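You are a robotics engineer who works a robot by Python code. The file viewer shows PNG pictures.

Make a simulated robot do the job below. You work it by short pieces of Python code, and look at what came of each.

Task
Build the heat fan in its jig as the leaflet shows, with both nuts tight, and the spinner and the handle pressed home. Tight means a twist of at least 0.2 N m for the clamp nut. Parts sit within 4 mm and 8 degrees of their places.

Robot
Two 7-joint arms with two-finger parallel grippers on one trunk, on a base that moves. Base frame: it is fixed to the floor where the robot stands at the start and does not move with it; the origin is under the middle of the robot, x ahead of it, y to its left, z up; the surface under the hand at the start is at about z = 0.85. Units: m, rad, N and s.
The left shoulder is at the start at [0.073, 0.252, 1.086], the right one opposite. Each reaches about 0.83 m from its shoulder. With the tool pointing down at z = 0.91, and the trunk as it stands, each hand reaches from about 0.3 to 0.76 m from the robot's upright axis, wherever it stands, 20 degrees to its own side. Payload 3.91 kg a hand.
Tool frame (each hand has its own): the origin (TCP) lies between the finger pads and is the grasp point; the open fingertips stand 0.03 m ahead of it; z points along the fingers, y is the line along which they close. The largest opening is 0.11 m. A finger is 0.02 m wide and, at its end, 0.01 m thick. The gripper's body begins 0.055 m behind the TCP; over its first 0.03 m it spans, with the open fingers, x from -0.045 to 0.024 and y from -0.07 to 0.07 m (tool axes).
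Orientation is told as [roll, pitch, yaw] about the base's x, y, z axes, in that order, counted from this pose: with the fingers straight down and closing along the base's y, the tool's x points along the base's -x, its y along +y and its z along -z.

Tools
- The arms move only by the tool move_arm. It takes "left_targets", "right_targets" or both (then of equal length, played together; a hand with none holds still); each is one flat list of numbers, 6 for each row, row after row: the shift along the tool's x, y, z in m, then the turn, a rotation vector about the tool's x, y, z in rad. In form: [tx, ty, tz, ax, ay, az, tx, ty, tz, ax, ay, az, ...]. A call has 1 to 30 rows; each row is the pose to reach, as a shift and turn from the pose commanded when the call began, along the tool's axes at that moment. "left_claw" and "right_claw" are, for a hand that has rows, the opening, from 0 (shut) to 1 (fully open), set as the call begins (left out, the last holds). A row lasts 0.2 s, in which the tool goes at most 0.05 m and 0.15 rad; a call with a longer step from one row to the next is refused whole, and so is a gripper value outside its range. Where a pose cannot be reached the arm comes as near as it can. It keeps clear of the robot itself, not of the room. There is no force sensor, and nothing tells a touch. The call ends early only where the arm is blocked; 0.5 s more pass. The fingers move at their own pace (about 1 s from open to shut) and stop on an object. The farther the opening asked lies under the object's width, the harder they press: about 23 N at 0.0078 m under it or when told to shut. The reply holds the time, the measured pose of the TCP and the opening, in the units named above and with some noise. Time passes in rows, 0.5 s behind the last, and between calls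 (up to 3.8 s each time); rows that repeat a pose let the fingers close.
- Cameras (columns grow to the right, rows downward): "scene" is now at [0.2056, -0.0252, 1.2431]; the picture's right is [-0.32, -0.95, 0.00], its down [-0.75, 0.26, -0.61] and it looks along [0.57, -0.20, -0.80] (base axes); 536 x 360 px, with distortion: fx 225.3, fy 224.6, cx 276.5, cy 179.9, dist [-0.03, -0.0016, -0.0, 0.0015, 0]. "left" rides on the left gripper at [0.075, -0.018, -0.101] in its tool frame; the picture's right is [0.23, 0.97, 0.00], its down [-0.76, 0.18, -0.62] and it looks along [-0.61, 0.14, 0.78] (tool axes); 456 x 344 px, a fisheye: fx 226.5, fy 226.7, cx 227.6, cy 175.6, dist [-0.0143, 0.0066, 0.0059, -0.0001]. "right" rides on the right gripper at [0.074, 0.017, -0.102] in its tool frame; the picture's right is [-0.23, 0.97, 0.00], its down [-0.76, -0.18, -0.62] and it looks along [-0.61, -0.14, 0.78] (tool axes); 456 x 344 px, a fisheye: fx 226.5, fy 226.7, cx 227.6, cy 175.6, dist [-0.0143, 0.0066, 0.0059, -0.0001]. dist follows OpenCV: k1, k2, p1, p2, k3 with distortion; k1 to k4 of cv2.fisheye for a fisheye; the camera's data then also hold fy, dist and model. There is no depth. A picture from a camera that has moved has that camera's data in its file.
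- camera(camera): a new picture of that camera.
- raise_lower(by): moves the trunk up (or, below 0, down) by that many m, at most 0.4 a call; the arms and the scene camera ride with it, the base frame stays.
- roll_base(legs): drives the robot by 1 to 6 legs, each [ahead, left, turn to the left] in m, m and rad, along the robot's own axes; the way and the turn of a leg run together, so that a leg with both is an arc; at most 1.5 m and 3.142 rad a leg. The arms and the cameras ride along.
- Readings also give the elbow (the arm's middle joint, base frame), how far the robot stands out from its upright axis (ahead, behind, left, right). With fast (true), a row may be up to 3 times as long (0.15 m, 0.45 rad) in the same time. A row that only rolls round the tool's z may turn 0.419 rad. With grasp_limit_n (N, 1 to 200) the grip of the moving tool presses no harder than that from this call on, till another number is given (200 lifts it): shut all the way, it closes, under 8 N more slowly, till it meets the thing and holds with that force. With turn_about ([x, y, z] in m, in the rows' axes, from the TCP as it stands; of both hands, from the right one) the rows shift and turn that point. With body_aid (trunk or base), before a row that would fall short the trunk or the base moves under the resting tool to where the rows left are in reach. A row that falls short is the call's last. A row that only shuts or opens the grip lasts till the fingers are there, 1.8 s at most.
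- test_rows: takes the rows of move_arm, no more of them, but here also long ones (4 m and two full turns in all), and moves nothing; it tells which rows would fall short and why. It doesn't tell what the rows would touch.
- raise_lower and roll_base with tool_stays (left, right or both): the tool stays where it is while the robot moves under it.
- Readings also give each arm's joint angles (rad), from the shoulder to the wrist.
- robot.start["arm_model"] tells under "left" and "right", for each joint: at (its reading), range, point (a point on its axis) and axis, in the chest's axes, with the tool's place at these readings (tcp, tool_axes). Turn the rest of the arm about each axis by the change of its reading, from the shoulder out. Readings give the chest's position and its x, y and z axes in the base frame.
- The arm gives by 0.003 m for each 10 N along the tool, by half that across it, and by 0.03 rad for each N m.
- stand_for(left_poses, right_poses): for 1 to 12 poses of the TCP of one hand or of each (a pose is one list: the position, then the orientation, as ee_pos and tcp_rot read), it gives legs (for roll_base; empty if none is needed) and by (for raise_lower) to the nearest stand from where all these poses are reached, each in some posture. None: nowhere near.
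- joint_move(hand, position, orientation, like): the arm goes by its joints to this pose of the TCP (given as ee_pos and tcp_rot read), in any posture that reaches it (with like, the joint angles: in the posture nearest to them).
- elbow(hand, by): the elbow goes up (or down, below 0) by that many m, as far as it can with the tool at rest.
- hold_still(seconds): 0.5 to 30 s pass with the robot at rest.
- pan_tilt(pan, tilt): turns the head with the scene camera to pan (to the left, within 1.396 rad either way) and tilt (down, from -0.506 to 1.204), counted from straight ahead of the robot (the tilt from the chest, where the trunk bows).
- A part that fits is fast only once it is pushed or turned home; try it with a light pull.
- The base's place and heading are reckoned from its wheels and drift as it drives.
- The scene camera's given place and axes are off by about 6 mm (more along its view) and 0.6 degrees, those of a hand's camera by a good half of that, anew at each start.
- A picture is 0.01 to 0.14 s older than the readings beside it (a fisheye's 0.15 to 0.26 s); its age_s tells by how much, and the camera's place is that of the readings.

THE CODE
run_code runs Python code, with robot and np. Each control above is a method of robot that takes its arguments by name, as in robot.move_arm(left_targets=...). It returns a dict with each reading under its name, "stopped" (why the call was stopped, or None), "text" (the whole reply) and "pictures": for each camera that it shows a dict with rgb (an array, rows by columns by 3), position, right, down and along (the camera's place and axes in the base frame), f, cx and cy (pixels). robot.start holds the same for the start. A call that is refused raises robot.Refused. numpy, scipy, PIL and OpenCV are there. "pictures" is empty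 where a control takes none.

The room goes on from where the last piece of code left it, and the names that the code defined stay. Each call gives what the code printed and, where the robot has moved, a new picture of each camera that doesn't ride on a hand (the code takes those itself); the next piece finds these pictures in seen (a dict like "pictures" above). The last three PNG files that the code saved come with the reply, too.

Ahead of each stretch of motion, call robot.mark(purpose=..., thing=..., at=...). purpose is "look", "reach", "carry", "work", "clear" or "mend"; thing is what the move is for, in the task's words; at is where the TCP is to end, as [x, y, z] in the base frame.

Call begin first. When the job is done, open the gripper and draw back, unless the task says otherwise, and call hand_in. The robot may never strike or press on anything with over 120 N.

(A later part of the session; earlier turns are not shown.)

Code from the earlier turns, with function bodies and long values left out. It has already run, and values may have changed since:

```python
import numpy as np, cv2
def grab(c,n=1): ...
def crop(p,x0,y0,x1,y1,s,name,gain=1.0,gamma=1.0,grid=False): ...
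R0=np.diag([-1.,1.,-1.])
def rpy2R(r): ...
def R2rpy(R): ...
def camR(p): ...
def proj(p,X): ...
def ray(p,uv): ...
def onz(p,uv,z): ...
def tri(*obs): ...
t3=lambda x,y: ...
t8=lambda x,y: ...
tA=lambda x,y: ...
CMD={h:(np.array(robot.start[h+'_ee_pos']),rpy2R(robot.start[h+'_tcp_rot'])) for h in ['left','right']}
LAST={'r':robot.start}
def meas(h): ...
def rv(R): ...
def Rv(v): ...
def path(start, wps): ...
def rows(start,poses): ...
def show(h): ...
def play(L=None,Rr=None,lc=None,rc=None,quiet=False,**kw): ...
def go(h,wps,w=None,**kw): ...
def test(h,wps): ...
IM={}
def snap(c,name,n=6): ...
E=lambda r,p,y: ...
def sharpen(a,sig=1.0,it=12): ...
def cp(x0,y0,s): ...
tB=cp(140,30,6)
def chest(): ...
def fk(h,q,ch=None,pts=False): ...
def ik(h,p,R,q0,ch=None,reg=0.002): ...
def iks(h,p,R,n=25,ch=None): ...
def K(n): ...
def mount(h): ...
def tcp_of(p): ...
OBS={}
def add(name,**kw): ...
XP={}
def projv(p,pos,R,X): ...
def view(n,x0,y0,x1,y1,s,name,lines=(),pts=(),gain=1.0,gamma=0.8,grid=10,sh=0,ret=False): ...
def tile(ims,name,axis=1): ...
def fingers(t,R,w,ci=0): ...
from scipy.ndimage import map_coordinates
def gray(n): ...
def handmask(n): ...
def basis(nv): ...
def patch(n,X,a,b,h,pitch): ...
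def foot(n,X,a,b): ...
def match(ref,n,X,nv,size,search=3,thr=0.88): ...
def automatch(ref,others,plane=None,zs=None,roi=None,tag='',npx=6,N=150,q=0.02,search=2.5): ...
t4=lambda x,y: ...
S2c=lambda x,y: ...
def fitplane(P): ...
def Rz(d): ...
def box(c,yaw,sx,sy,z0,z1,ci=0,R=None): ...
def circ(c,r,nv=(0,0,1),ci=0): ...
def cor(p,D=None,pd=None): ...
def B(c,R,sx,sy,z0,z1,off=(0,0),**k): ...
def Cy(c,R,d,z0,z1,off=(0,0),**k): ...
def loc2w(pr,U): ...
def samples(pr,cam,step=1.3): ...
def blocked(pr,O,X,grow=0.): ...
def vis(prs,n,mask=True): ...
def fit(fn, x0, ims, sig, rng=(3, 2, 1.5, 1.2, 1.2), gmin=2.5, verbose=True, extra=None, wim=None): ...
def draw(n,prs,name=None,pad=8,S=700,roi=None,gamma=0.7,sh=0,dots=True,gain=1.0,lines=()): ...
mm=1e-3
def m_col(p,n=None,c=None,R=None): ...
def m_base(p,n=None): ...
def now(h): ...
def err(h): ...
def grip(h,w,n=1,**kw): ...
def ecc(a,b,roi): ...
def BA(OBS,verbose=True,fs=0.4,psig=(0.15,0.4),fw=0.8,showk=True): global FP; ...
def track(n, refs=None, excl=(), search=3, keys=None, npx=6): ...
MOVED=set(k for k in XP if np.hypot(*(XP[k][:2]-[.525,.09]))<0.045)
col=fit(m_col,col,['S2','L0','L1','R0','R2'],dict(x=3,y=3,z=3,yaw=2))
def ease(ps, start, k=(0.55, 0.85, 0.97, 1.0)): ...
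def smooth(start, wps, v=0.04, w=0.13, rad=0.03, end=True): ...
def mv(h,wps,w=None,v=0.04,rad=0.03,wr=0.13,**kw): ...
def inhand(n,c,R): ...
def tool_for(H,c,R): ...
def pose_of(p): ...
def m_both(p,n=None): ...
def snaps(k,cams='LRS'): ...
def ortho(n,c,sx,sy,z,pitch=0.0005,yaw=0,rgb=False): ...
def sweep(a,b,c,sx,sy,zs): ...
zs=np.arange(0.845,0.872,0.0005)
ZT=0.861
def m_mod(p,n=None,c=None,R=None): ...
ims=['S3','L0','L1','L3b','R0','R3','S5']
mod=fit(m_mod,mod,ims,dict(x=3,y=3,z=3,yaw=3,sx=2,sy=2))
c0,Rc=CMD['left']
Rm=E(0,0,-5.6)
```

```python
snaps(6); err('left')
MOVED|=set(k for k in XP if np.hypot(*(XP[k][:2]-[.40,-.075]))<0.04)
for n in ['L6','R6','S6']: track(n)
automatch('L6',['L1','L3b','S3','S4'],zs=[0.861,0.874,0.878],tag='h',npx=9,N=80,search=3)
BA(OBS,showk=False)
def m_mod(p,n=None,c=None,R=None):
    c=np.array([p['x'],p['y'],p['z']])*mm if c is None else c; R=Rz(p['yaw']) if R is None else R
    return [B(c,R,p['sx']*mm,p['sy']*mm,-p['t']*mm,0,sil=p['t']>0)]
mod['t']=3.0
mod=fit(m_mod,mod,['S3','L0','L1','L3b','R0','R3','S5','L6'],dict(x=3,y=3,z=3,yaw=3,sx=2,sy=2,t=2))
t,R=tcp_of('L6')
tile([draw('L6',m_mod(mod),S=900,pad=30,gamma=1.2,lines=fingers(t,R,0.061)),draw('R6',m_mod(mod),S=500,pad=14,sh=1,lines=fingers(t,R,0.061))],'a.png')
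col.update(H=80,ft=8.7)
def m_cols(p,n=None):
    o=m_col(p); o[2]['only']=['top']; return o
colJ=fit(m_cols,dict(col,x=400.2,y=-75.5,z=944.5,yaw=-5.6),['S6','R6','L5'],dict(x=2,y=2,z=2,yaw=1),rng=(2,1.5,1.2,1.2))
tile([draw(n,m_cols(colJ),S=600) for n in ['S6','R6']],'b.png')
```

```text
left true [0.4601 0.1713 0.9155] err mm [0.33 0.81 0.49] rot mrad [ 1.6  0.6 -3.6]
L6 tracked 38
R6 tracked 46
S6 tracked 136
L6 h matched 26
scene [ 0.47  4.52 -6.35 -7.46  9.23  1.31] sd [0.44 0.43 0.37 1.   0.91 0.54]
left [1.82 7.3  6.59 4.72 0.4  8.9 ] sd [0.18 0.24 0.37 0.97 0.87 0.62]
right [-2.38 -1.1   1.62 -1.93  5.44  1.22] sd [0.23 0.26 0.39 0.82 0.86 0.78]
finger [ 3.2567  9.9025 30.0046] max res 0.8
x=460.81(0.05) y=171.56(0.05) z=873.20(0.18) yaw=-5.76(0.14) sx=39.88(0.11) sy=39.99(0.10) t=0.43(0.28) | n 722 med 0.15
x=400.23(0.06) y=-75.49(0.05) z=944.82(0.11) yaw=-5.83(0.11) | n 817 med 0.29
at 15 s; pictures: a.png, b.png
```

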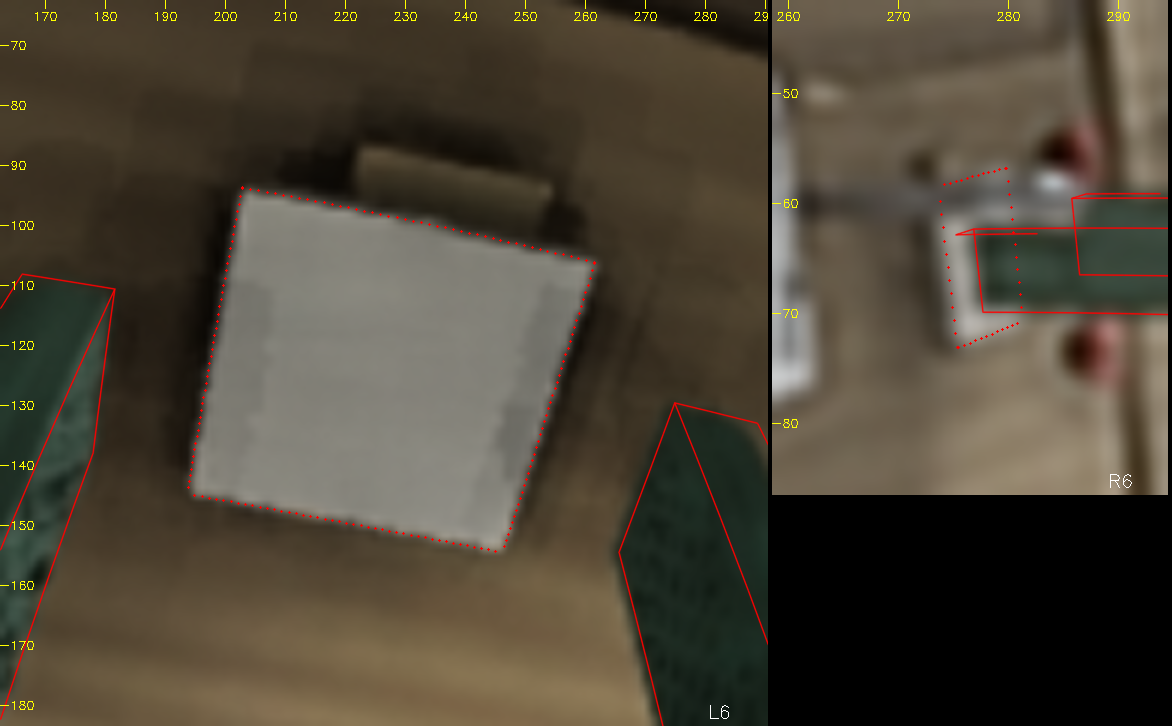

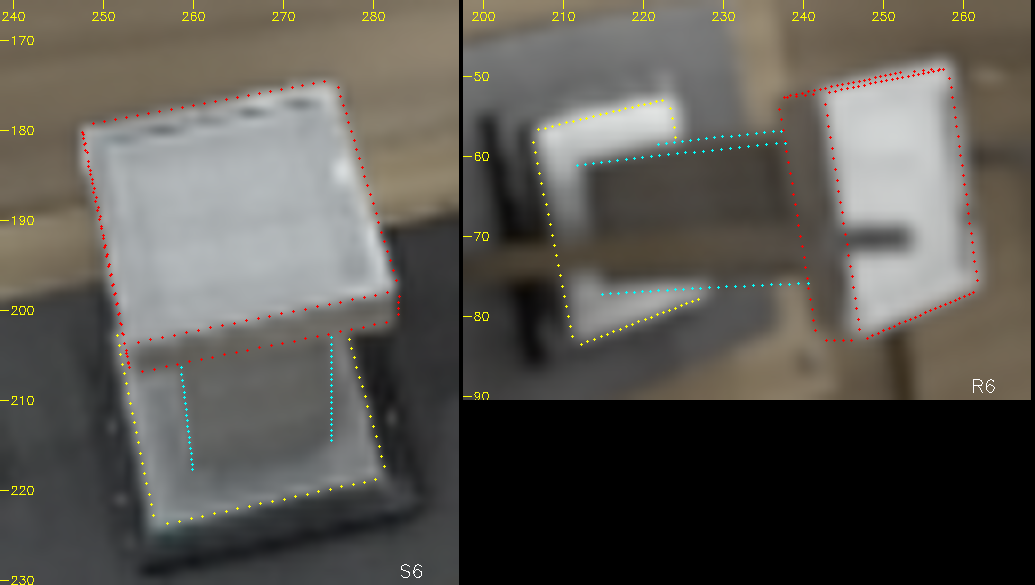

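```python
robot.mark(purpose='reach',thing='module',at=[0.4608,0.1716,0.9002])
Rm=E(0,0,-5.6)
mv('left',[([0.4605,0.1709,0.8996],Rm,0.008)],w=0.048/1)
err('left')
```

```text
left t 15.9 pos [0.4616 0.1714 0.8986] err mm [ 1.1  0.5 -1. ] rot err [ 0.0012  0.0019 -0.0043] open 0.0477 q [2.131, 0.74, -1.587, 2.0, 1.588, -1.566, 1.159] 
left true [0.4618 0.1714 0.8994] err mm [ 1.3   0.48 -0.19] rot mrad [ 1.9  1.6 -1.7]
at 16 s; pictures: scene
```

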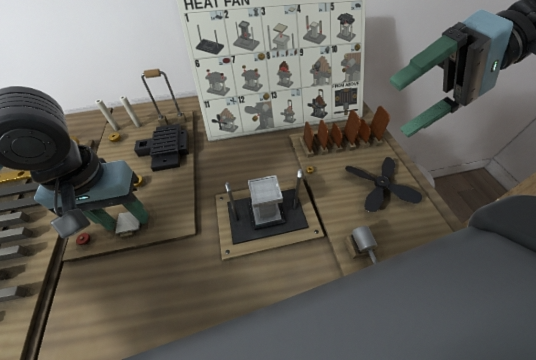

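```python
c0,Rc=CMD['left']
play(L=[(c0+[-0.0005,0,0.0008],Rc)]*2,lc=0)
err('left')
```

```text
left t 16.7 pos [0.4599 0.1694 0.902 ] err mm [-0.1 -1.5  1.6] rot err [ 0.0011  0.0009 -0.0043] open 0.0388 q [2.133, 0.738, -1.585, 2.0, 1.592, -1.567, 1.161] 
left true [0.4612 0.1706 0.9017] err mm [ 1.25 -0.34  1.33] rot mrad [ 1.2  1.3 -2.4]
at 17 s; pictures: scene
```

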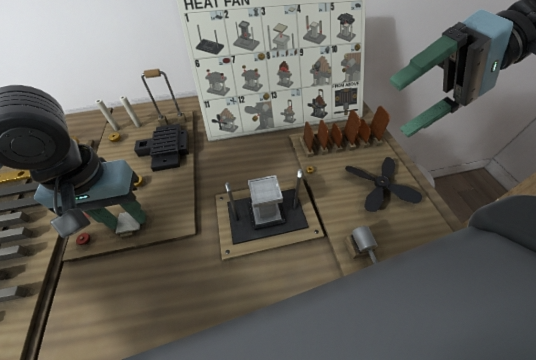

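```python
snaps(7); mod['t']=0
m2=fit(m_mod,mod,['L7'],dict(x=3,y=3,yaw=3),rng=(3,2,1.5,1.2))
m3=fit(m_mod,mod,['L7'],dict(x=3,y=3,z=3,yaw=3),rng=(3,2,1.5,1.2))
t,R=tcp_of('L7')
draw('L7',m_mod(m2),'a.png',S=900,pad=30,gamma=1.0)
Hmod=inhand('L7',*pose_of(m2)); print(Hmod[0],rv(Hmod[1]@R0))
```

```text
x=462.01(0.07) y=170.42(0.09) yaw=-5.01(0.25) | n 117 med 0.38
x=461.04(0.16) y=170.19(0.09) z=875.14(0.29) yaw=-5.57(0.21) | n 117 med 0.13
[-0.0009  0.0001  0.0286] [ 0.0011 -0.0013 -0.0128]
at 17 s; pictures: a.png
```

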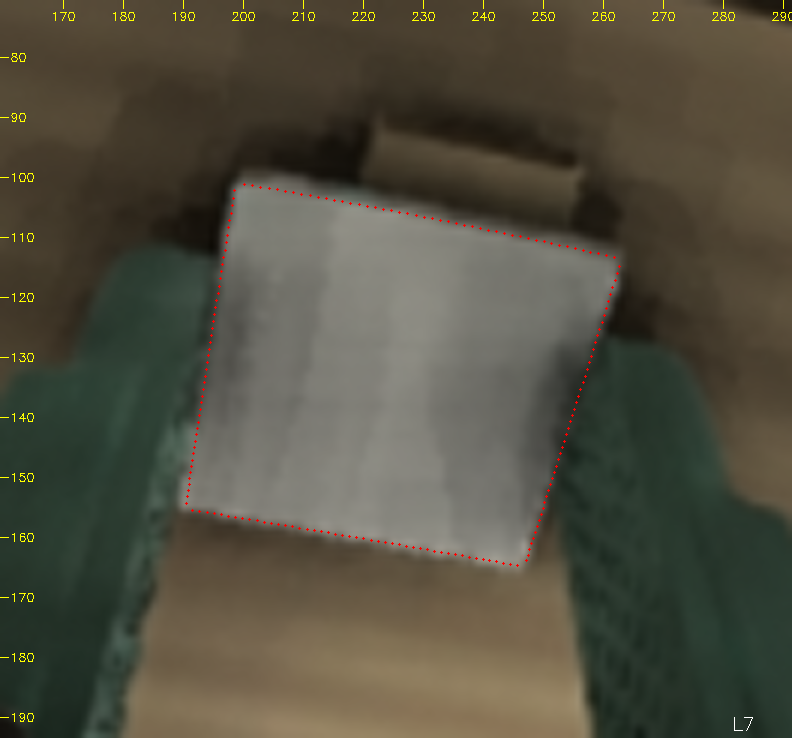

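```python
Hmod=inhand('L7',*pose_of(m3)); print(Hmod[0])
J=np.array([0.4003,-0.0755,0]); RJ=Rz(-5.65)
t,R=tool_for(Hmod,J+[0,0,0.9525],RJ); R=E(0,0,-5.65); print(t)
robot.mark(purpose='carry',thing='module',at=[float(t[0]),float(t[1]),0.974])
mv('left',[(CMD['left'][0]+[0,0,0.05],None),([0.472,0.05,0.995],R),([0.465,-0.07,0.995],R),(t+[-0.0006,0,0.014],R),(t+[-0.0006,0,0],R,0.008)])
```

```text
[-0.     -0.0003  0.0266]
[ 0.4004 -0.0753  0.9791]
left t 19.8 pos [ 0.3998 -0.0746  0.9794] err mm [0.  0.7 0.3] rot err [-0.0009  0.0011 -0.0014] open 0.0388 q [2.274, 0.031, -1.492, 1.691, 1.751, -1.634, 1.571]
at 20 s; pictures: scene
```

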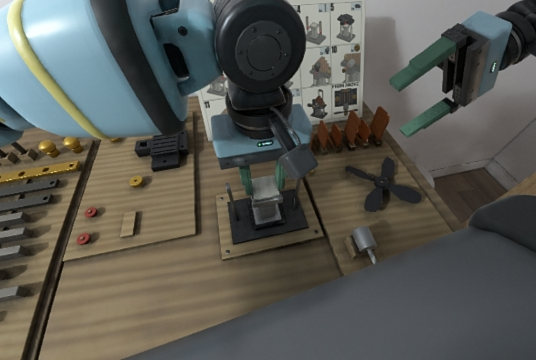

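```python
snaps(8); err('left')
t,R=tcp_of('L8'); cM=t+R@Hmod[0]; print(cM)
def m_mc(p,n=None):
    a=m_mod(dict(mod,x=p['mx'],y=p['my'],z=p['mz'],yaw=p['myaw'],t=0))[0]
    occ=dict(m_mod(dict(mod,x=p['mx'],y=p['my'],z=p['mz']-0.05,yaw=p['myaw'],t=4))[0],occ=True)
    return [a,occ]+m_cols(p)
pm=dict(colJ,mx=cM[0]*1e3,my=cM[1]*1e3,mz=cM[2]*1e3,myaw=-5.6)
for ims in (['L8'],['S8'],['R8'],['L8','S8','R8']):
    q=fit(m_mc,pm,ims,dict(x=2,y=2,yaw=1,mx=2,my=2,myaw=1,**({'z':2,'mz':2} if len(ims)>1 else {})),rng=(1.5,1.2,1.2))
tile([draw('L8',m_mc(q),S=700,gamma=1),draw('S8',m_mc(q),S=600,gamma=1),draw('R8',m_mc(q),S=500,gamma=1)],'a.png')
```

```text
left true [ 0.4    -0.0745  0.9801] err mm [0.21 0.75 1.02] rot mrad [-0.7  1.4 -3.3]
[ 0.3999 -0.0748  0.9535]
x=398.85(0.08) y=-75.12(0.10) yaw=-6.59(0.29) mx=400.06(0.07) my=-74.72(0.10) myaw=-6.20(0.28) | n 287 med 0.27
x=399.87(0.17) y=-74.81(0.16) yaw=-5.78(0.47) mx=399.29(0.27) my=-74.34(0.47) myaw=-5.44(0.79) | n 200 med 0.2
x=399.68(0.11) y=-75.21(0.28) yaw=-6.37(0.37) mx=401.14(0.26) my=-73.43(0.55) myaw=-5.62(0.77) | n 278 med 0.3
x=399.44(0.08) y=-75.19(0.08) z=944.59(0.18) yaw=-7.25(0.23) mx=399.52(0.17) my=-74.72(0.11) mz=954.27(0.25) myaw=-6.42(0.26) | n 749 med 0.32
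at 20 s; pictures: a.png
```

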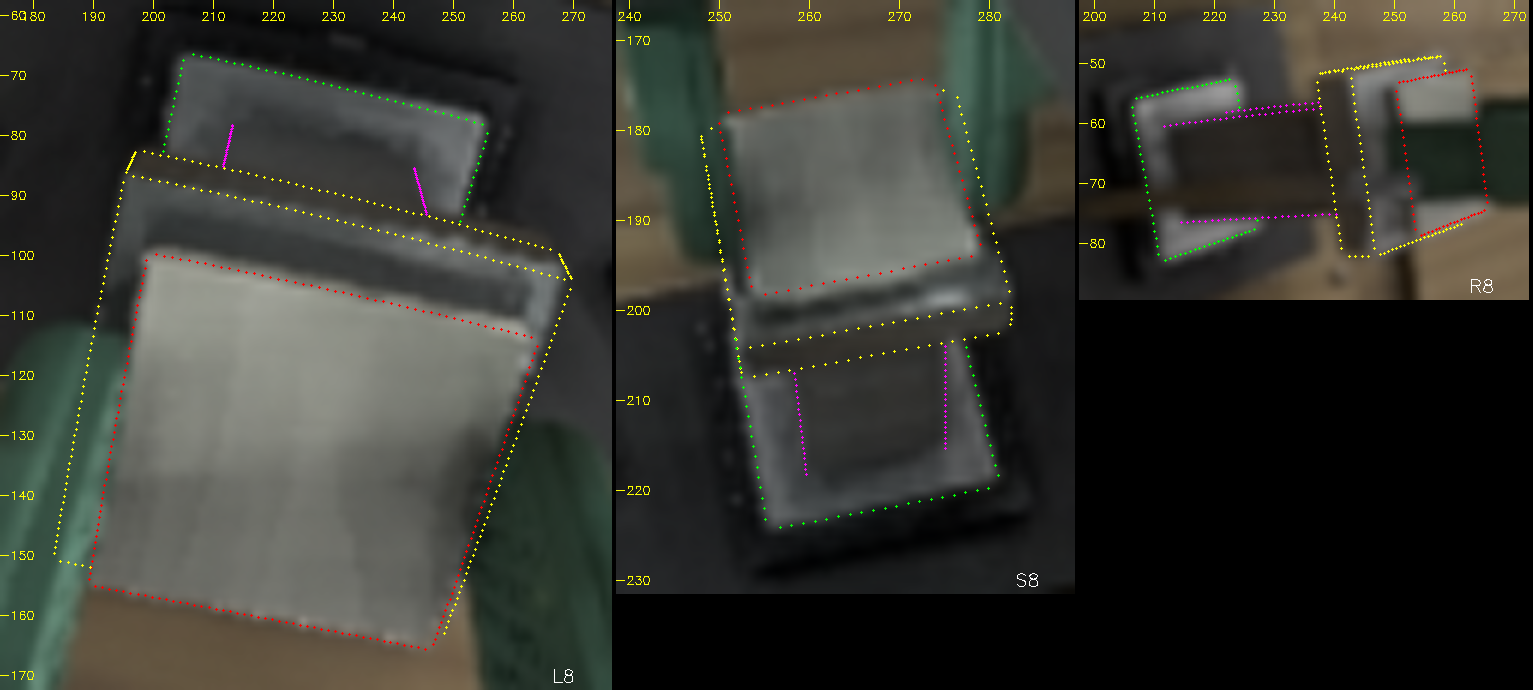

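```python
c0,Rc=CMD['left']; Rn=Rz(-0.25)@Rc
mv('left',[(c0+[-0.0009,-0.0005,-0.002],Rn,0.003),(c0+[-0.0009,-0.0005,-0.0058],Rn,0.003)],rad=0.001)
err('left')
```

```text
left t 20.7 pos [ 0.3996 -0.0749  0.9744] err mm [0.7 0.9 1.1] rot err [-0.0011 -0.0009  0.003 ] open 0.0388 q [2.267, 0.03, -1.499, 1.693, 1.74, -1.627, 1.574] 
left true [ 0.3992 -0.0763  0.9754] err mm [ 0.34 -0.54  2.05] rot mrad [ 0.5 -0.   3.6]
at 21 s; pictures: scene
```

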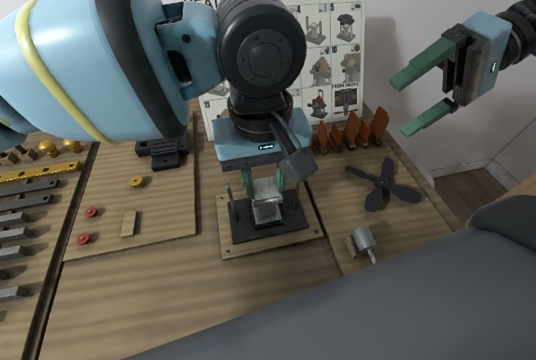

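```python
snaps(9)
t,R=tcp_of('L9'); cM=t+R@Hmod[0]; print(cM)
pm=dict(colJ,x=399.2,y=-75.1,yaw=-6.2,mx=cM[0]*1e3,my=cM[1]*1e3,mz=cM[2]*1e3,myaw=-6.1)
for ims in (['L9'],['S9'],['R9']):
    q=fit(m_mc,pm,ims,dict(x=2,y=2,yaw=1,mx=2,my=2,myaw=1),rng=(1.5,1.2,1.2))
tile([view('L9',180,80,280,180,9,None,ret=True,gamma=0.9,gain=1.3),view('S9',240,168,290,215,12,None,ret=True,gamma=0.9,gain=1.3)],'a.png')
```

```text
[ 0.3992 -0.0764  0.9487]
x=398.83(0.04) y=-75.58(0.08) yaw=-5.66(0.16) mx=399.49(0.07) my=-76.64(0.10) myaw=-5.61(0.25) | n 391 med 0.29
x=399.68(0.16) y=-74.91(0.16) yaw=-6.11(0.48) mx=400.37(0.24) my=-75.75(0.61) myaw=-5.84(0.79) | n 210 med 0.2
x=399.48(0.11) y=-74.91(0.31) yaw=-6.10(0.38) mx=398.21(0.25) my=-75.68(0.54) myaw=-6.23(0.76) | n 269 med 0.27
at 21 s; pictures: a.png
```

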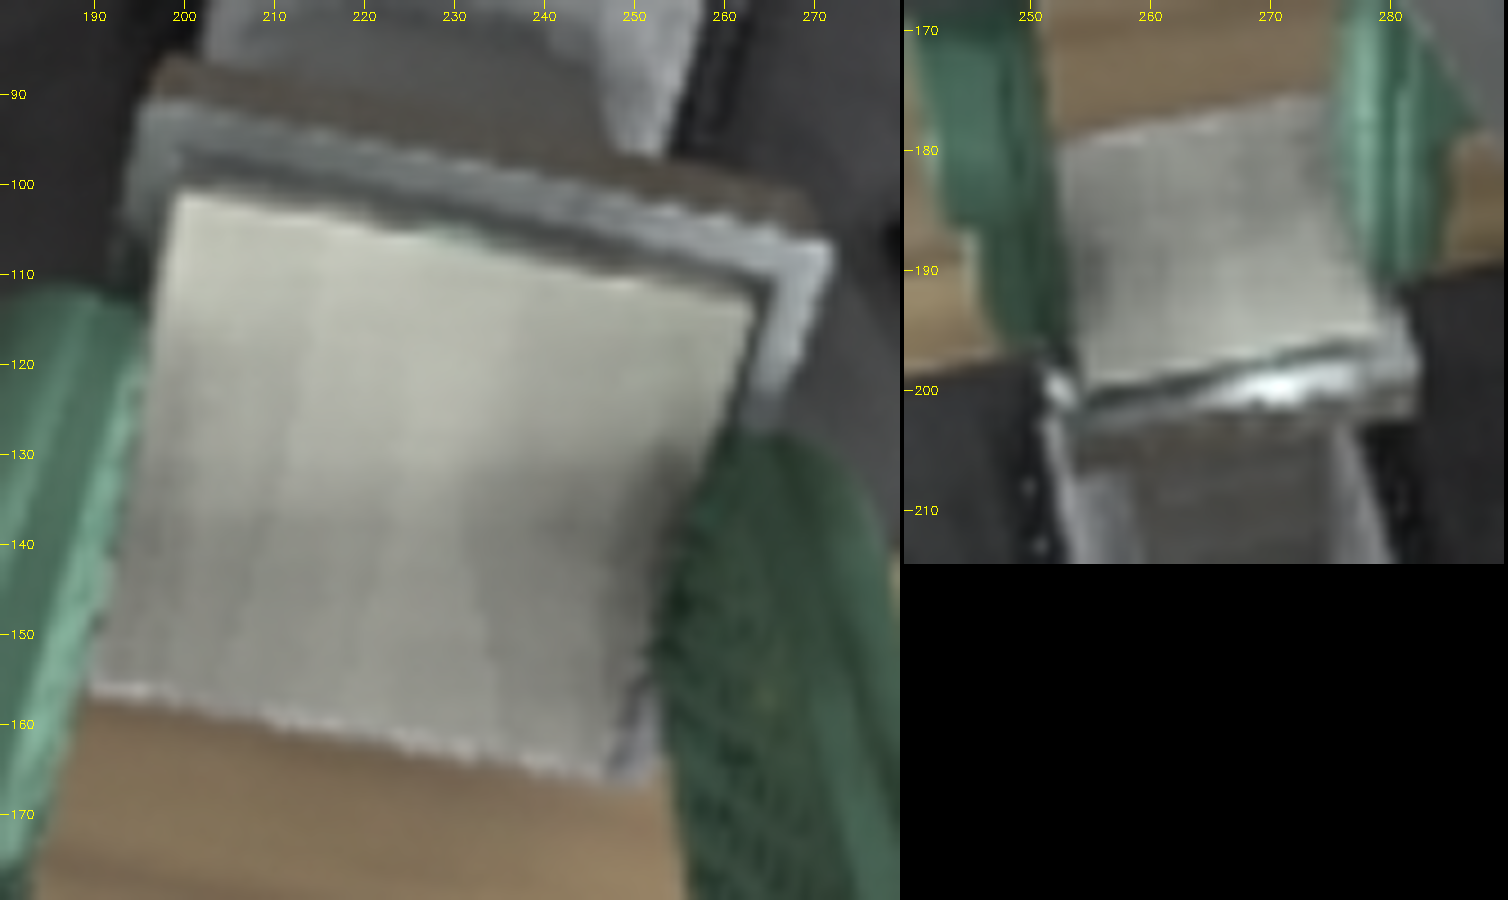

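```python
c0,Rc=CMD['left']
play(L=[(c0+[-0.0002,0.0005,0],Rc),(c0+[-0.0003,0.0007,-0.0008],Rc)])
err('left')
```

```text
left t 21.4 pos [ 0.3996 -0.0745  0.9742] err mm [1.  0.6 1.7] rot err [-0.0018  0.0022  0.004 ] open 0.0388 q [2.271, 0.033, -1.513, 1.696, 1.745, -1.609, 1.571] 
left true [ 0.3992 -0.0758  0.9751] err mm [ 0.66 -0.74  2.54] rot mrad [-0.8  0.   3.4]
at 21 s; pictures: scene
```

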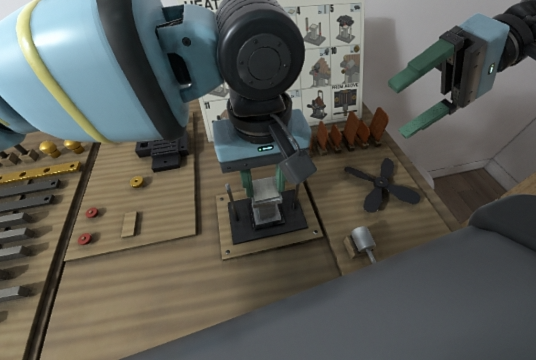

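```python
snaps(10)
t,R=tcp_of('L10'); cM=t+R@Hmod[0]; print(cM)
pm=dict(colJ,x=399.2,y=-75.1,yaw=-6.0,mx=cM[0]*1e3,my=cM[1]*1e3,mz=cM[2]*1e3,myaw=-5.8)
for ims in (['L10'],['S10'],['R10']):
    q=fit(m_mc,pm,ims,dict(x=2,y=2,yaw=1,mx=2,my=2,myaw=1),rng=(1.5,1.2,1.2))
tile([view('L10',180,80,280,180,9,None,ret=True,gamma=0.9,gain=1.3),view('S10',240,168,290,215,12,None,ret=True,gamma=0.9,gain=1.3)],'a.png')
```

```text
[ 0.3992 -0.076   0.9484]
x=399.54(0.04) y=-75.09(0.08) yaw=-5.45(0.17) mx=399.56(0.06) my=-75.98(0.09) myaw=-5.43(0.22) | n 410 med 0.3
x=399.79(0.15) y=-75.03(0.16) yaw=-5.78(0.46) mx=400.43(0.27) my=-75.79(0.88) myaw=-5.40(0.81) | n 201 med 0.19
x=399.00(0.11) y=-76.07(0.31) yaw=-5.93(0.37) mx=397.67(0.22) my=-78.03(0.56) myaw=-5.88(0.72) | n 266 med 0.23
at 21 s; pictures: a.png
```

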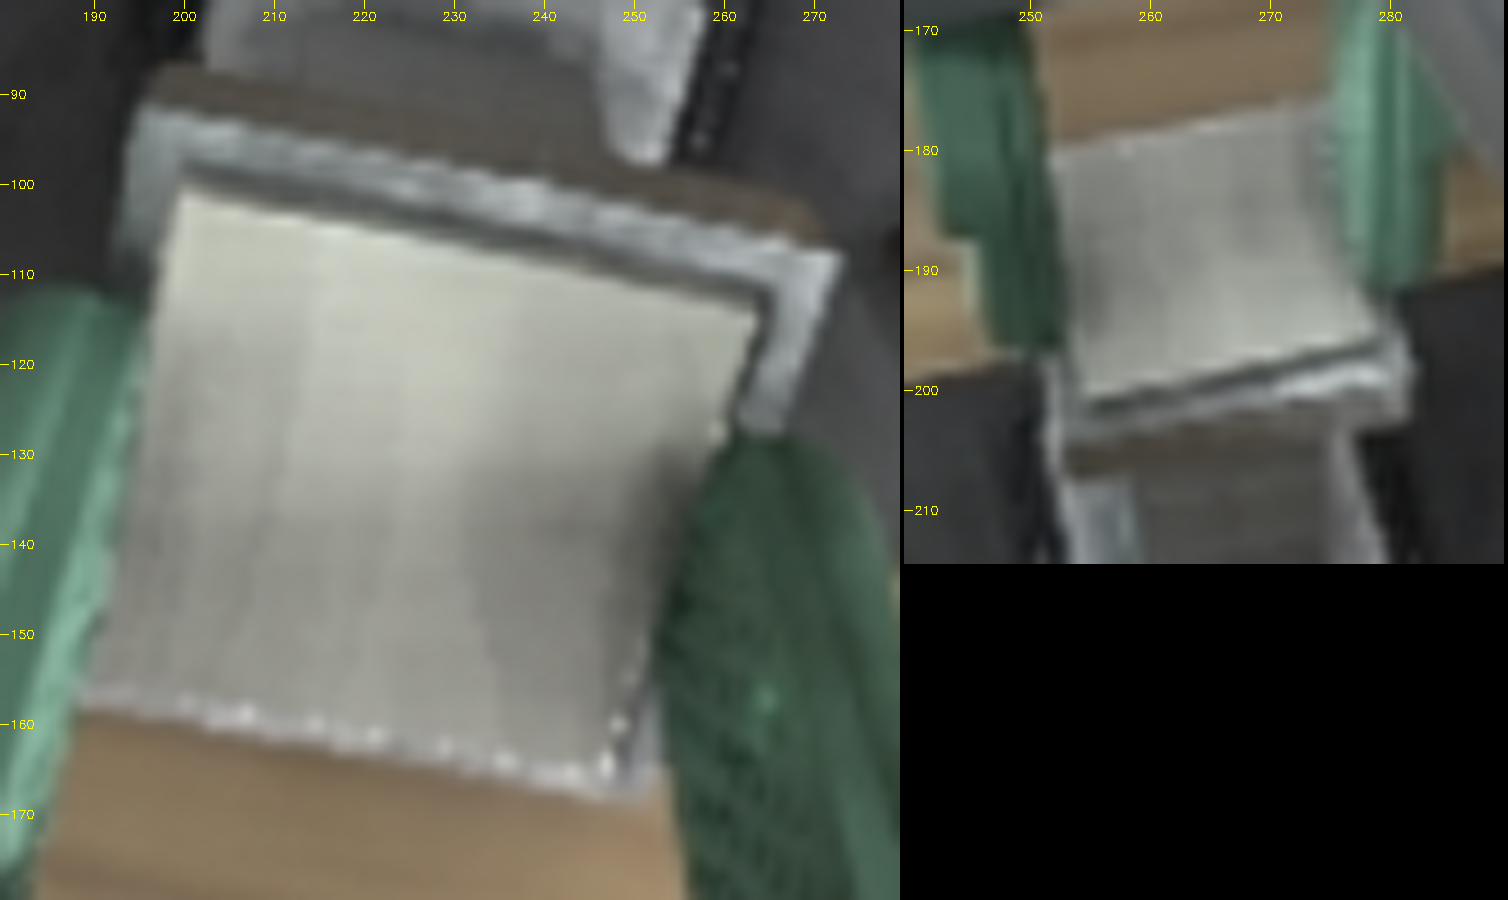

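```python
c0,Rc=CMD['left']
play(L=[(c0+[0,0.0005,0.0007],Rc)]*2)
err('left')
snaps(11,'L')
t,R=tcp_of('L11'); cM=t+R@Hmod[0]; print(cM)
pm=dict(colJ,x=399.4,y=-75.1,yaw=-5.6,mx=cM[0]*1e3,my=cM[1]*1e3,mz=cM[2]*1e3,myaw=-5.6)
q=fit(m_mc,pm,['L11'],dict(x=2,y=2,yaw=1,mx=2,my=2,myaw=1),rng=(1.5,1.2,1.2))
view('L11',180,80,280,180,9,'a.png',gamma=0.9,gain=1.3)
```

```text
left t 22.0 pos [ 0.3991 -0.0744  0.9741] err mm [0.5 0.2 0.9] rot err [-0.002   0.0002  0.004 ] open 0.0388 q [2.271, 0.037, -1.513, 1.702, 1.745, -1.611, 1.574] 
left true [ 0.3996 -0.0748  0.9747] err mm [ 0.99 -0.29  1.48] rot mrad [-0.7  1.3  2.5]
[ 0.3995 -0.0751  0.948 ]
x=399.65(0.04) y=-74.72(0.08) yaw=-5.69(0.17) mx=399.88(0.06) my=-75.12(0.10) myaw=-5.37(0.24) | n 402 med 0.3
at 22 s; pictures: scene, a.png
```

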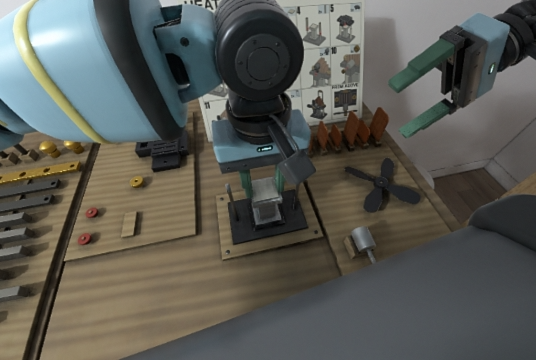

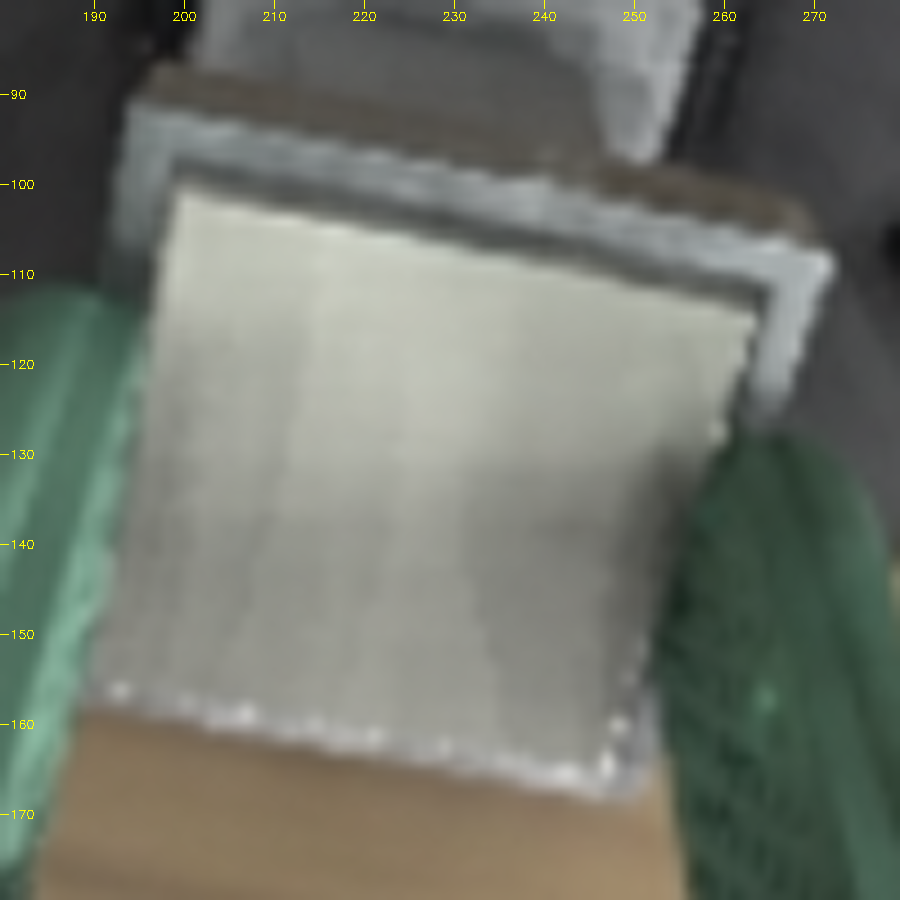

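```python
def m_sl(p,n=None):
    return [Cy(np.array([p['x%d'%i],p['y%d'%i],ZT*1e3])*mm,np.eye(3),p['d']*mm,0,p['H']*mm) for i in (1,2)]
for uv in [tA(338,442),tA(466,425)]: print(onz(K('S0'),uv,ZT))
print(tri((K('S0'),tA(231,277)),(K('R1'),t4(57,640)),(K('R2'),t3(938,459))))
sl=dict(x1=772,y1=225,x2=765,y2=171,d=11,H=85)
ims=['S6','S8','R1','R6','R8','L0']
sl=fit(m_sl,sl,ims,dict(x1=5,y1=5,x2=5,y2=5,d=2,H=5),rng=(4,3,2,1.5,1.2))
tile([draw(n,m_sl(sl),S=500,pad=10) for n in ['S8','R1','R8','L0']],'a.png')
for pi in (-25,-30,-35,-40,-45):
    for ya in (0,10):
        R=E(0,pi,ya); p=np.array([sl['x1'],sl['y1'],930])*mm-R[:,2]*0.018
        for dz in (0,0.09):
            q,e1,e2=ik('left',p+[0,0,dz],R,np.array(LAST['r']['left_joint angles'])); print(pi,ya,dz,np.round(q,2),round(e1,4),round(e2,3))
print(LAST['r']['text'])
```

```text
[0.7664 0.2223 0.861 ]
[0.759  0.1683 0.861 ]
(array([0.7668, 0.2199, 0.9424]), [0.4, 0.6, 0.3])
x1=770.28(0.40) y1=224.47(0.45) x2=765.26(0.39) y2=169.26(0.39) d=10.45(0.24) H=80.38(0.30) | n 430 med 0.25
-25 0 0 [ 2.19  0.35 -1.67  0.83  1.47 -1.19  0.51] 0.0 0.0
-25 0 0.09 [ 2.32  0.29 -1.63  0.71  1.52 -1.33  0.43] 0.0 0.0
-25 10 0 [ 2.2   0.31 -1.71  0.8   1.44 -1.22  0.71] 0.0 0.0
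-25 10 0.09 [ 2.33  0.26 -1.67  0.68  1.49 -1.35  0.61] 0.0 0.0
-30 0 0 [ 2.2   0.42 -1.7   0.97  1.39 -1.11  0.62] 0.0 0.0
-30 0 0.09 [ 2.32  0.38 -1.64  0.89  1.46 -1.25  0.54] 0.0 0.0
-30 10 0 [ 2.22  0.37 -1.74  0.95  1.35 -1.15  0.83] 0.0 0.0
-30 10 0.09 [ 2.34  0.34 -1.69  0.86  1.42 -1.28  0.73] 0.0 0.0
-35 0 0 [ 2.2   0.47 -1.73  1.09  1.31 -1.03  0.73] 0.0 0.0
-35 0 0.09 [ 2.32  0.44 -1.66  1.03  1.38 -1.17  0.64] 0.0 0.0
-35 10 0 [ 2.22  0.42 -1.78  1.07  1.26 -1.09  0.95] 0.0 0.0
-35 10 0.09 [ 2.34  0.39 -1.72  1.    1.34 -1.22  0.84] 0.0 0.0
-40 0 0 [ 2.21  0.51 -1.76  1.19  1.2  -0.96  0.85] 0.0 0.0
-40 0 0.09 [ 2.32  0.49 -1.68  1.14  1.3  -1.1   0.74] 0.0 0.0
-40 10 0 [ 2.23  0.45 -1.81  1.17  1.15 -1.04  1.07] 0.0 0.0
-40 10 0.09 [ 2.35  0.44 -1.74  1.12  1.25 -1.16  0.94] 0.0 0.0
-45 0 0 [ 2.2   0.55 -1.79  1.27  1.07 -0.9   0.97] 0.0 0.0
-45 0 0.09 [ 2.32  0.54 -1.71  1.24  1.2  -1.03  0.84] 0.0 0.0
-45 10 0 [ 2.23  0.48 -1.83  1.25  1.02 -1.    1.18] 0.0 0.0
-45 10 0.09 [ 2.35  0.48 -1.77  1.21  1.15 -1.11  1.05] 0.0 0.0
time_s: 22.0
left_ee_pos: [0.3991, -0.0744, 0.9741]
left_tcp_rot: [-0.002, 0.0, -0.099]
left_opening: 0.0388
left_joint angles: [2.271, 0.037, -1.513, 1.702, 1.745, -1.611, 1.574]
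left_elbow: [0.4027, 0.2343, 1.1516]
right_ee_pos: [0.4009, -0.3114, 1.0591]
right_tcp_rot: [0.961, -0.004, 0.0]
right_opening: 0.1096
right_joint angles: [2.112, 1.506, -1.332, 1.99, -0.628, 1.316, -2.662]
right_elbow: [0.1203, -0.5836, 1.0968]
left joints allow a turn about the tool's z of: [4.538, -1.745]
trunk travel left (down, up): [-0.35, 0.164]
robot x, y, heading: [-0.002, 0.0023, 0.002]
stands out: [0.474, 0.305, 0.312, 0.648]
chest position: [0.0562, 0.0006, 1.099]
chest axes: [[0.8616, 0.0, -0.5076], [0.0, 1.0, 0.0], [0.5076, 0.0, 0.8616]]
head pan, tilt: [-0.328, 0.92]
at 22 s; pictures: a.png
```

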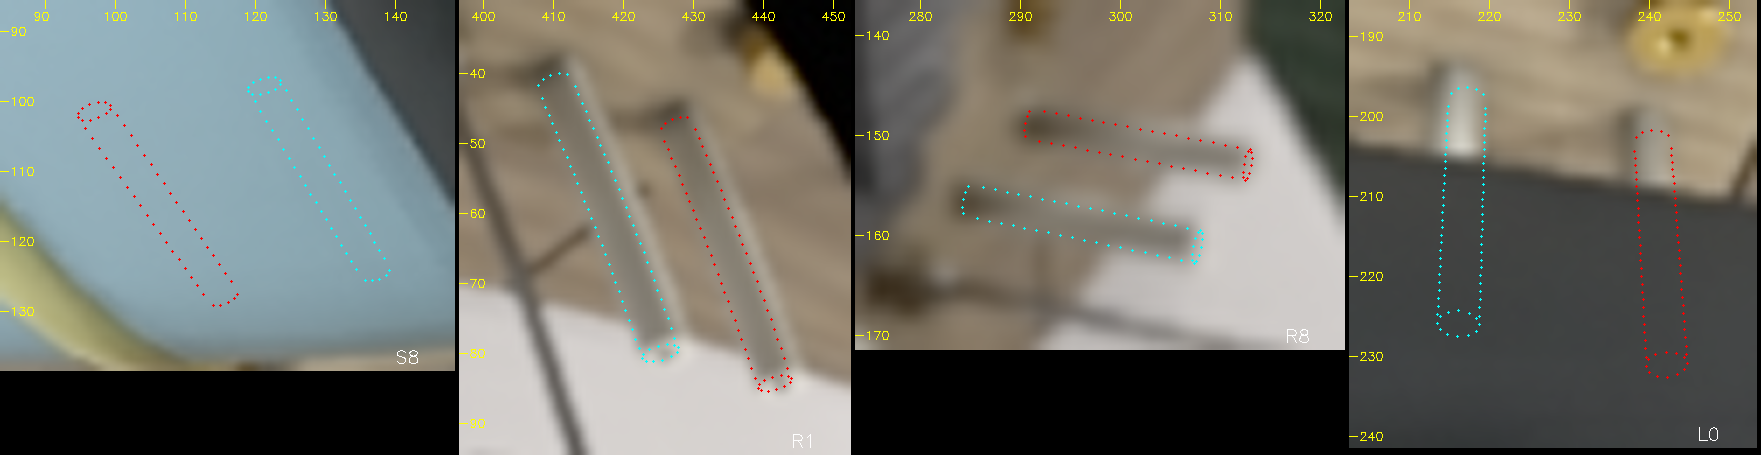

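```python
print('grip',tri((K('S0'),tA(553,110)),(K('R1'),t4(193,567)),(K('R2'),t3(948,535))))
print('collar L',tri((K('S0'),tA(604,370)),(K('R1'),t4(247,820)),(K('L0'),tB(282,972))))
print('collar R',tri((K('S0'),tA(720,355)),(K('R1'),t4(333,843)),(K('L0'),tB(147,945))))
sl=fit(m_sl,dict(x1=767,y1=222,x2=761,y2=168,d=11,H=82),['S6','S3','R6','L0','S0'],dict(x1=5,y1=5,x2=5,y2=5,d=2,H=5),rng=(2,1.5,1.2))
def m_han(p,n=None,c=None,R=None):
    # origin: middle of the grip
    c=np.array([p['x'],p['y'],p['z']])*mm if c is None else c; R=Rz(p['yaw']) if R is None else R
    Ry=R@Rv([-np.pi/2,0,0])
    return [Cy(c,Ry,p['gd']*mm,-p['gl']/2*mm,p['gl']/2*mm,sil=True)]+[Cy(c,R,p['wd']*mm,-p['L']*mm,-0.008,off=(0,s*p['sp']*mm),only=['side']) for s in (1,-1)]
han=dict(x=745,y=79,z=1000,yaw=-5.6,gd=13,gl=30,wd=4,L=115,sp=24.5)
g=tri((K('S0'),tA(553,110)),(K('R1'),t4(193,567)),(K('R2'),t3(948,535)))[0]*1e3; han.update(x=g[0],y=g[1],z=g[2])
han=fit(m_han,han,['S6','S0','R1','R6'],dict(x=3,y=3,z=3,yaw=3,gd=2,gl=3,wd=1,sp=2),rng=(2,1.5,1.2))
tile([draw(n,m_han(han)+m_sl(sl),S=750,pad=12) for n in ['S6','R1']],'a.png')
tile([view('L1',195,122,292,215,9,None,ret=True,gamma=0.6,gain=1.5,sh=0.6),view('S6',130,118,195,175,12,None,ret=True,gamma=0.6,gain=1.5,sh=0.5)],'b.png')
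```

```text
grip (array([0.7407, 0.0762, 0.9971]), [0.3, 1.0, 0.7])
collar L (array([0.741 , 0.0999, 0.8842]), [0.7, 0.4, 0.6])
collar R (array([0.7369, 0.0523, 0.8844]), [0.0, 0.4, 0.3])
x1=766.69(0.74) y1=220.55(0.41) x2=762.56(0.59) y2=166.15(0.31) d=14.22(0.28) H=81.33(0.44) | n 350 med 0.34
x=740.98(0.17) y=75.96(0.12) z=995.98(0.15) yaw=-5.52(0.38) gd=14.99(0.25) gl=29.70(0.62) wd=5.09(0.12) sp=23.92(0.13) | n 664 med 0.11
at 22 s; pictures: a.png, b.png
```

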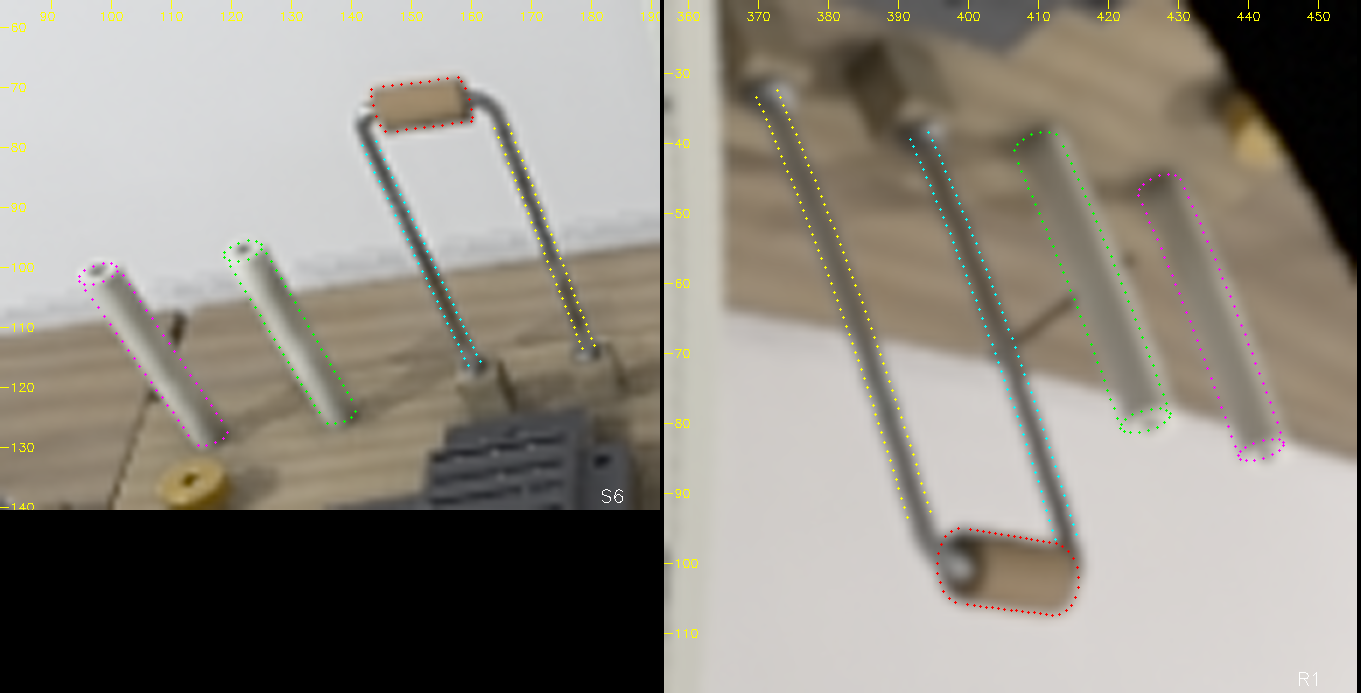

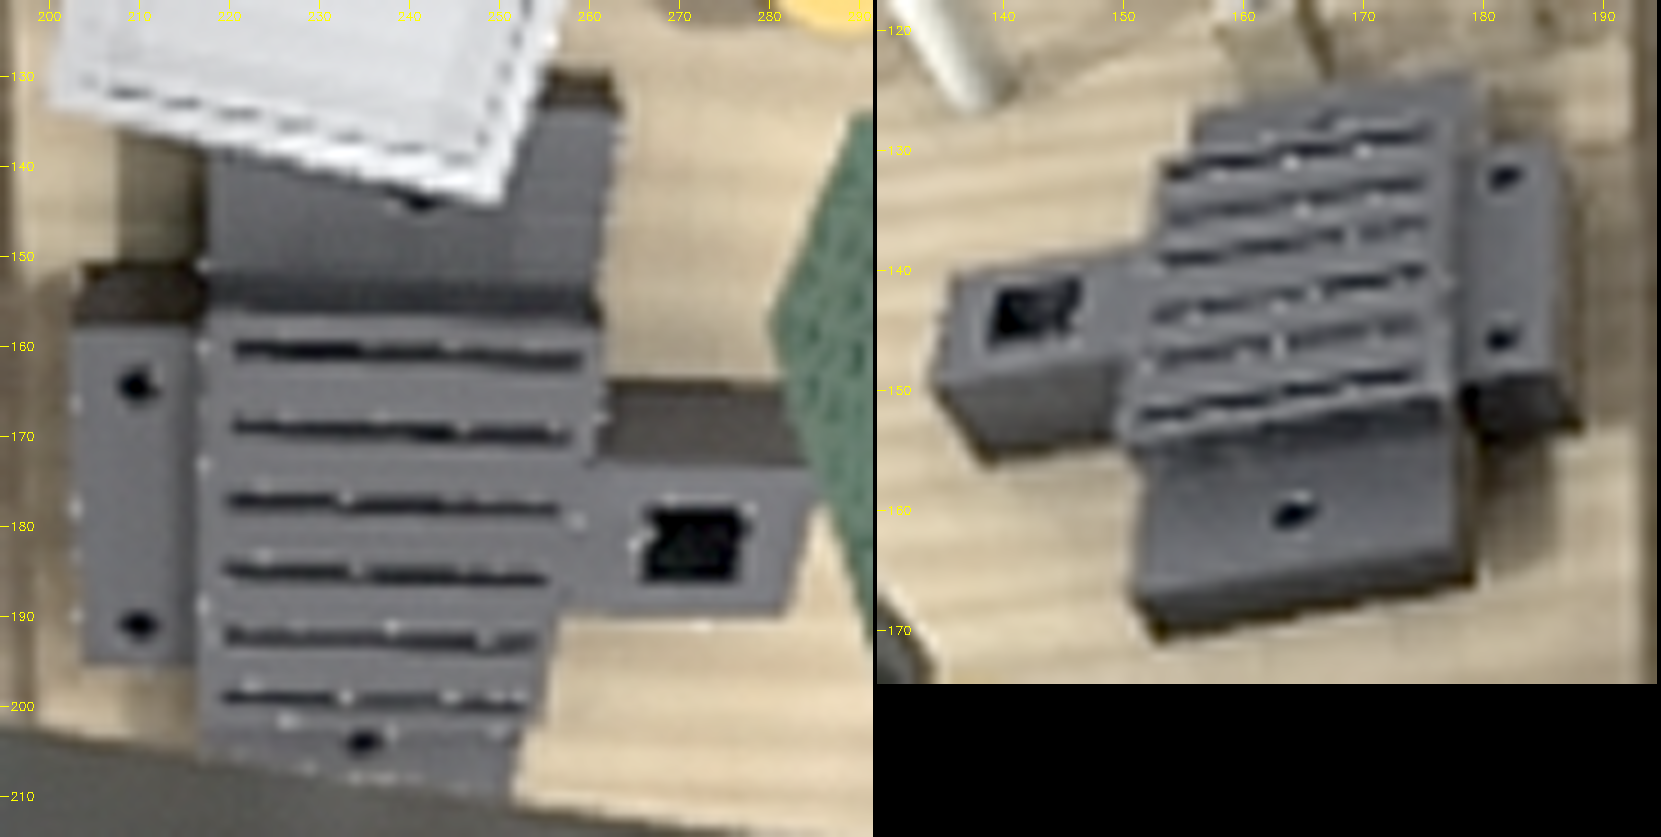

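```python
c0,Rc=CMD['left']
Rs=E(0,-25,-15); G=np.array([0.762,0.1665,0.933]); tg=G-0.022*Rs[:,2]; pre=tg-0.03*Rs[:,2]
test('left',[(c0+[0,0,0.05],Rc),([0.55,0.09,1.03],E(0,-15,-10)),(pre,Rs),(tg,Rs),(tg+[0,0,0.09],Rs)])
robot.mark(purpose='clear',thing='module',at=[0.40,-0.075,1.02])
play(L=[(c0+[0,0,0.0005],Rc)],lc=0.047/0.11)
robot.mark(purpose='reach',thing='sleeve',at=[float(v) for v in tg])
mv('left',[(c0+[0,0,0.055],Rc),([0.55,0.09,1.035],E(0,-15,-10)),(pre+[-0.04,0.012,0.025],Rs),(pre,Rs,0.02)],w=0.047)
```

```text
every row is in reach
left t 22.6 pos [ 0.3992 -0.0743  0.974 ] err mm [0.6 0.3 0.3] rot err [-0.0008  0.0021  0.004 ] open 0.0469 q [2.271, 0.037, -1.513, 1.702, 1.745, -1.611, 1.574] 
left t 26.5 pos [0.7414 0.1733 0.9808] err mm [0.6 1.1 0.7] rot err [-0.0018  0.0039 -0.0015] open 0.0469 q [2.159, 0.351, -1.457, 0.939, 1.398, -1.297, 0.335]
at 26 s; pictures: scene
```

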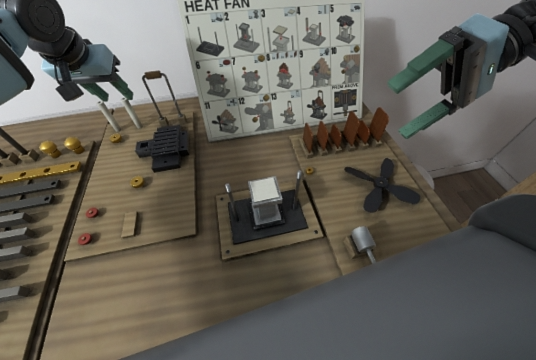

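```python
snaps(12); err('left')
sl=fit(m_sl,sl,['S6','S3','L12','R12'],dict(x1=5,y1=5,x2=5,y2=5,d=2,H=5),rng=(4,3,2,1.5,1.2))
t,R=tcp_of('L12')
draw('L12',m_sl(sl)+m_han(han),'a.png',S=1300,roi=(80,0,400,230),gamma=0.9,lines=fingers(t,R,0.05))
pm=dict(colJ,x=399.6,y=-75.0,yaw=-5.6,mx=399.7,my=-75.2,mz=947.5,myaw=-5.6)
q=fit(m_mc,pm,['S12','R12'],dict(x=2,y=2,z=1,yaw=1,mx=2,my=2,mz=2,myaw=1),rng=(1.5,1.2,1.2))
tile([draw(n,m_mc(q),S=600,gamma=1.2,dots=False) for n in ['S12','R12']],'b.png')
```

```text
left true [0.7416 0.1727 0.982 ] err mm [0.85 0.53 1.82] rot mrad [-2.   0.3 -3. ]
x1=766.25(0.29) y1=220.95(0.11) x2=760.90(0.25) y2=166.00(0.06) d=11.31(0.09) H=83.57(0.23) | n 524 med 0.28
x=400.19(0.10) y=-75.04(0.10) z=944.02(0.21) yaw=-5.94(0.26) mx=401.08(0.25) my=-74.05(0.16) mz=946.45(0.20) myaw=-5.44(0.56) | n 571 med 0.21
at 26 s; pictures: a.png, b.png
```

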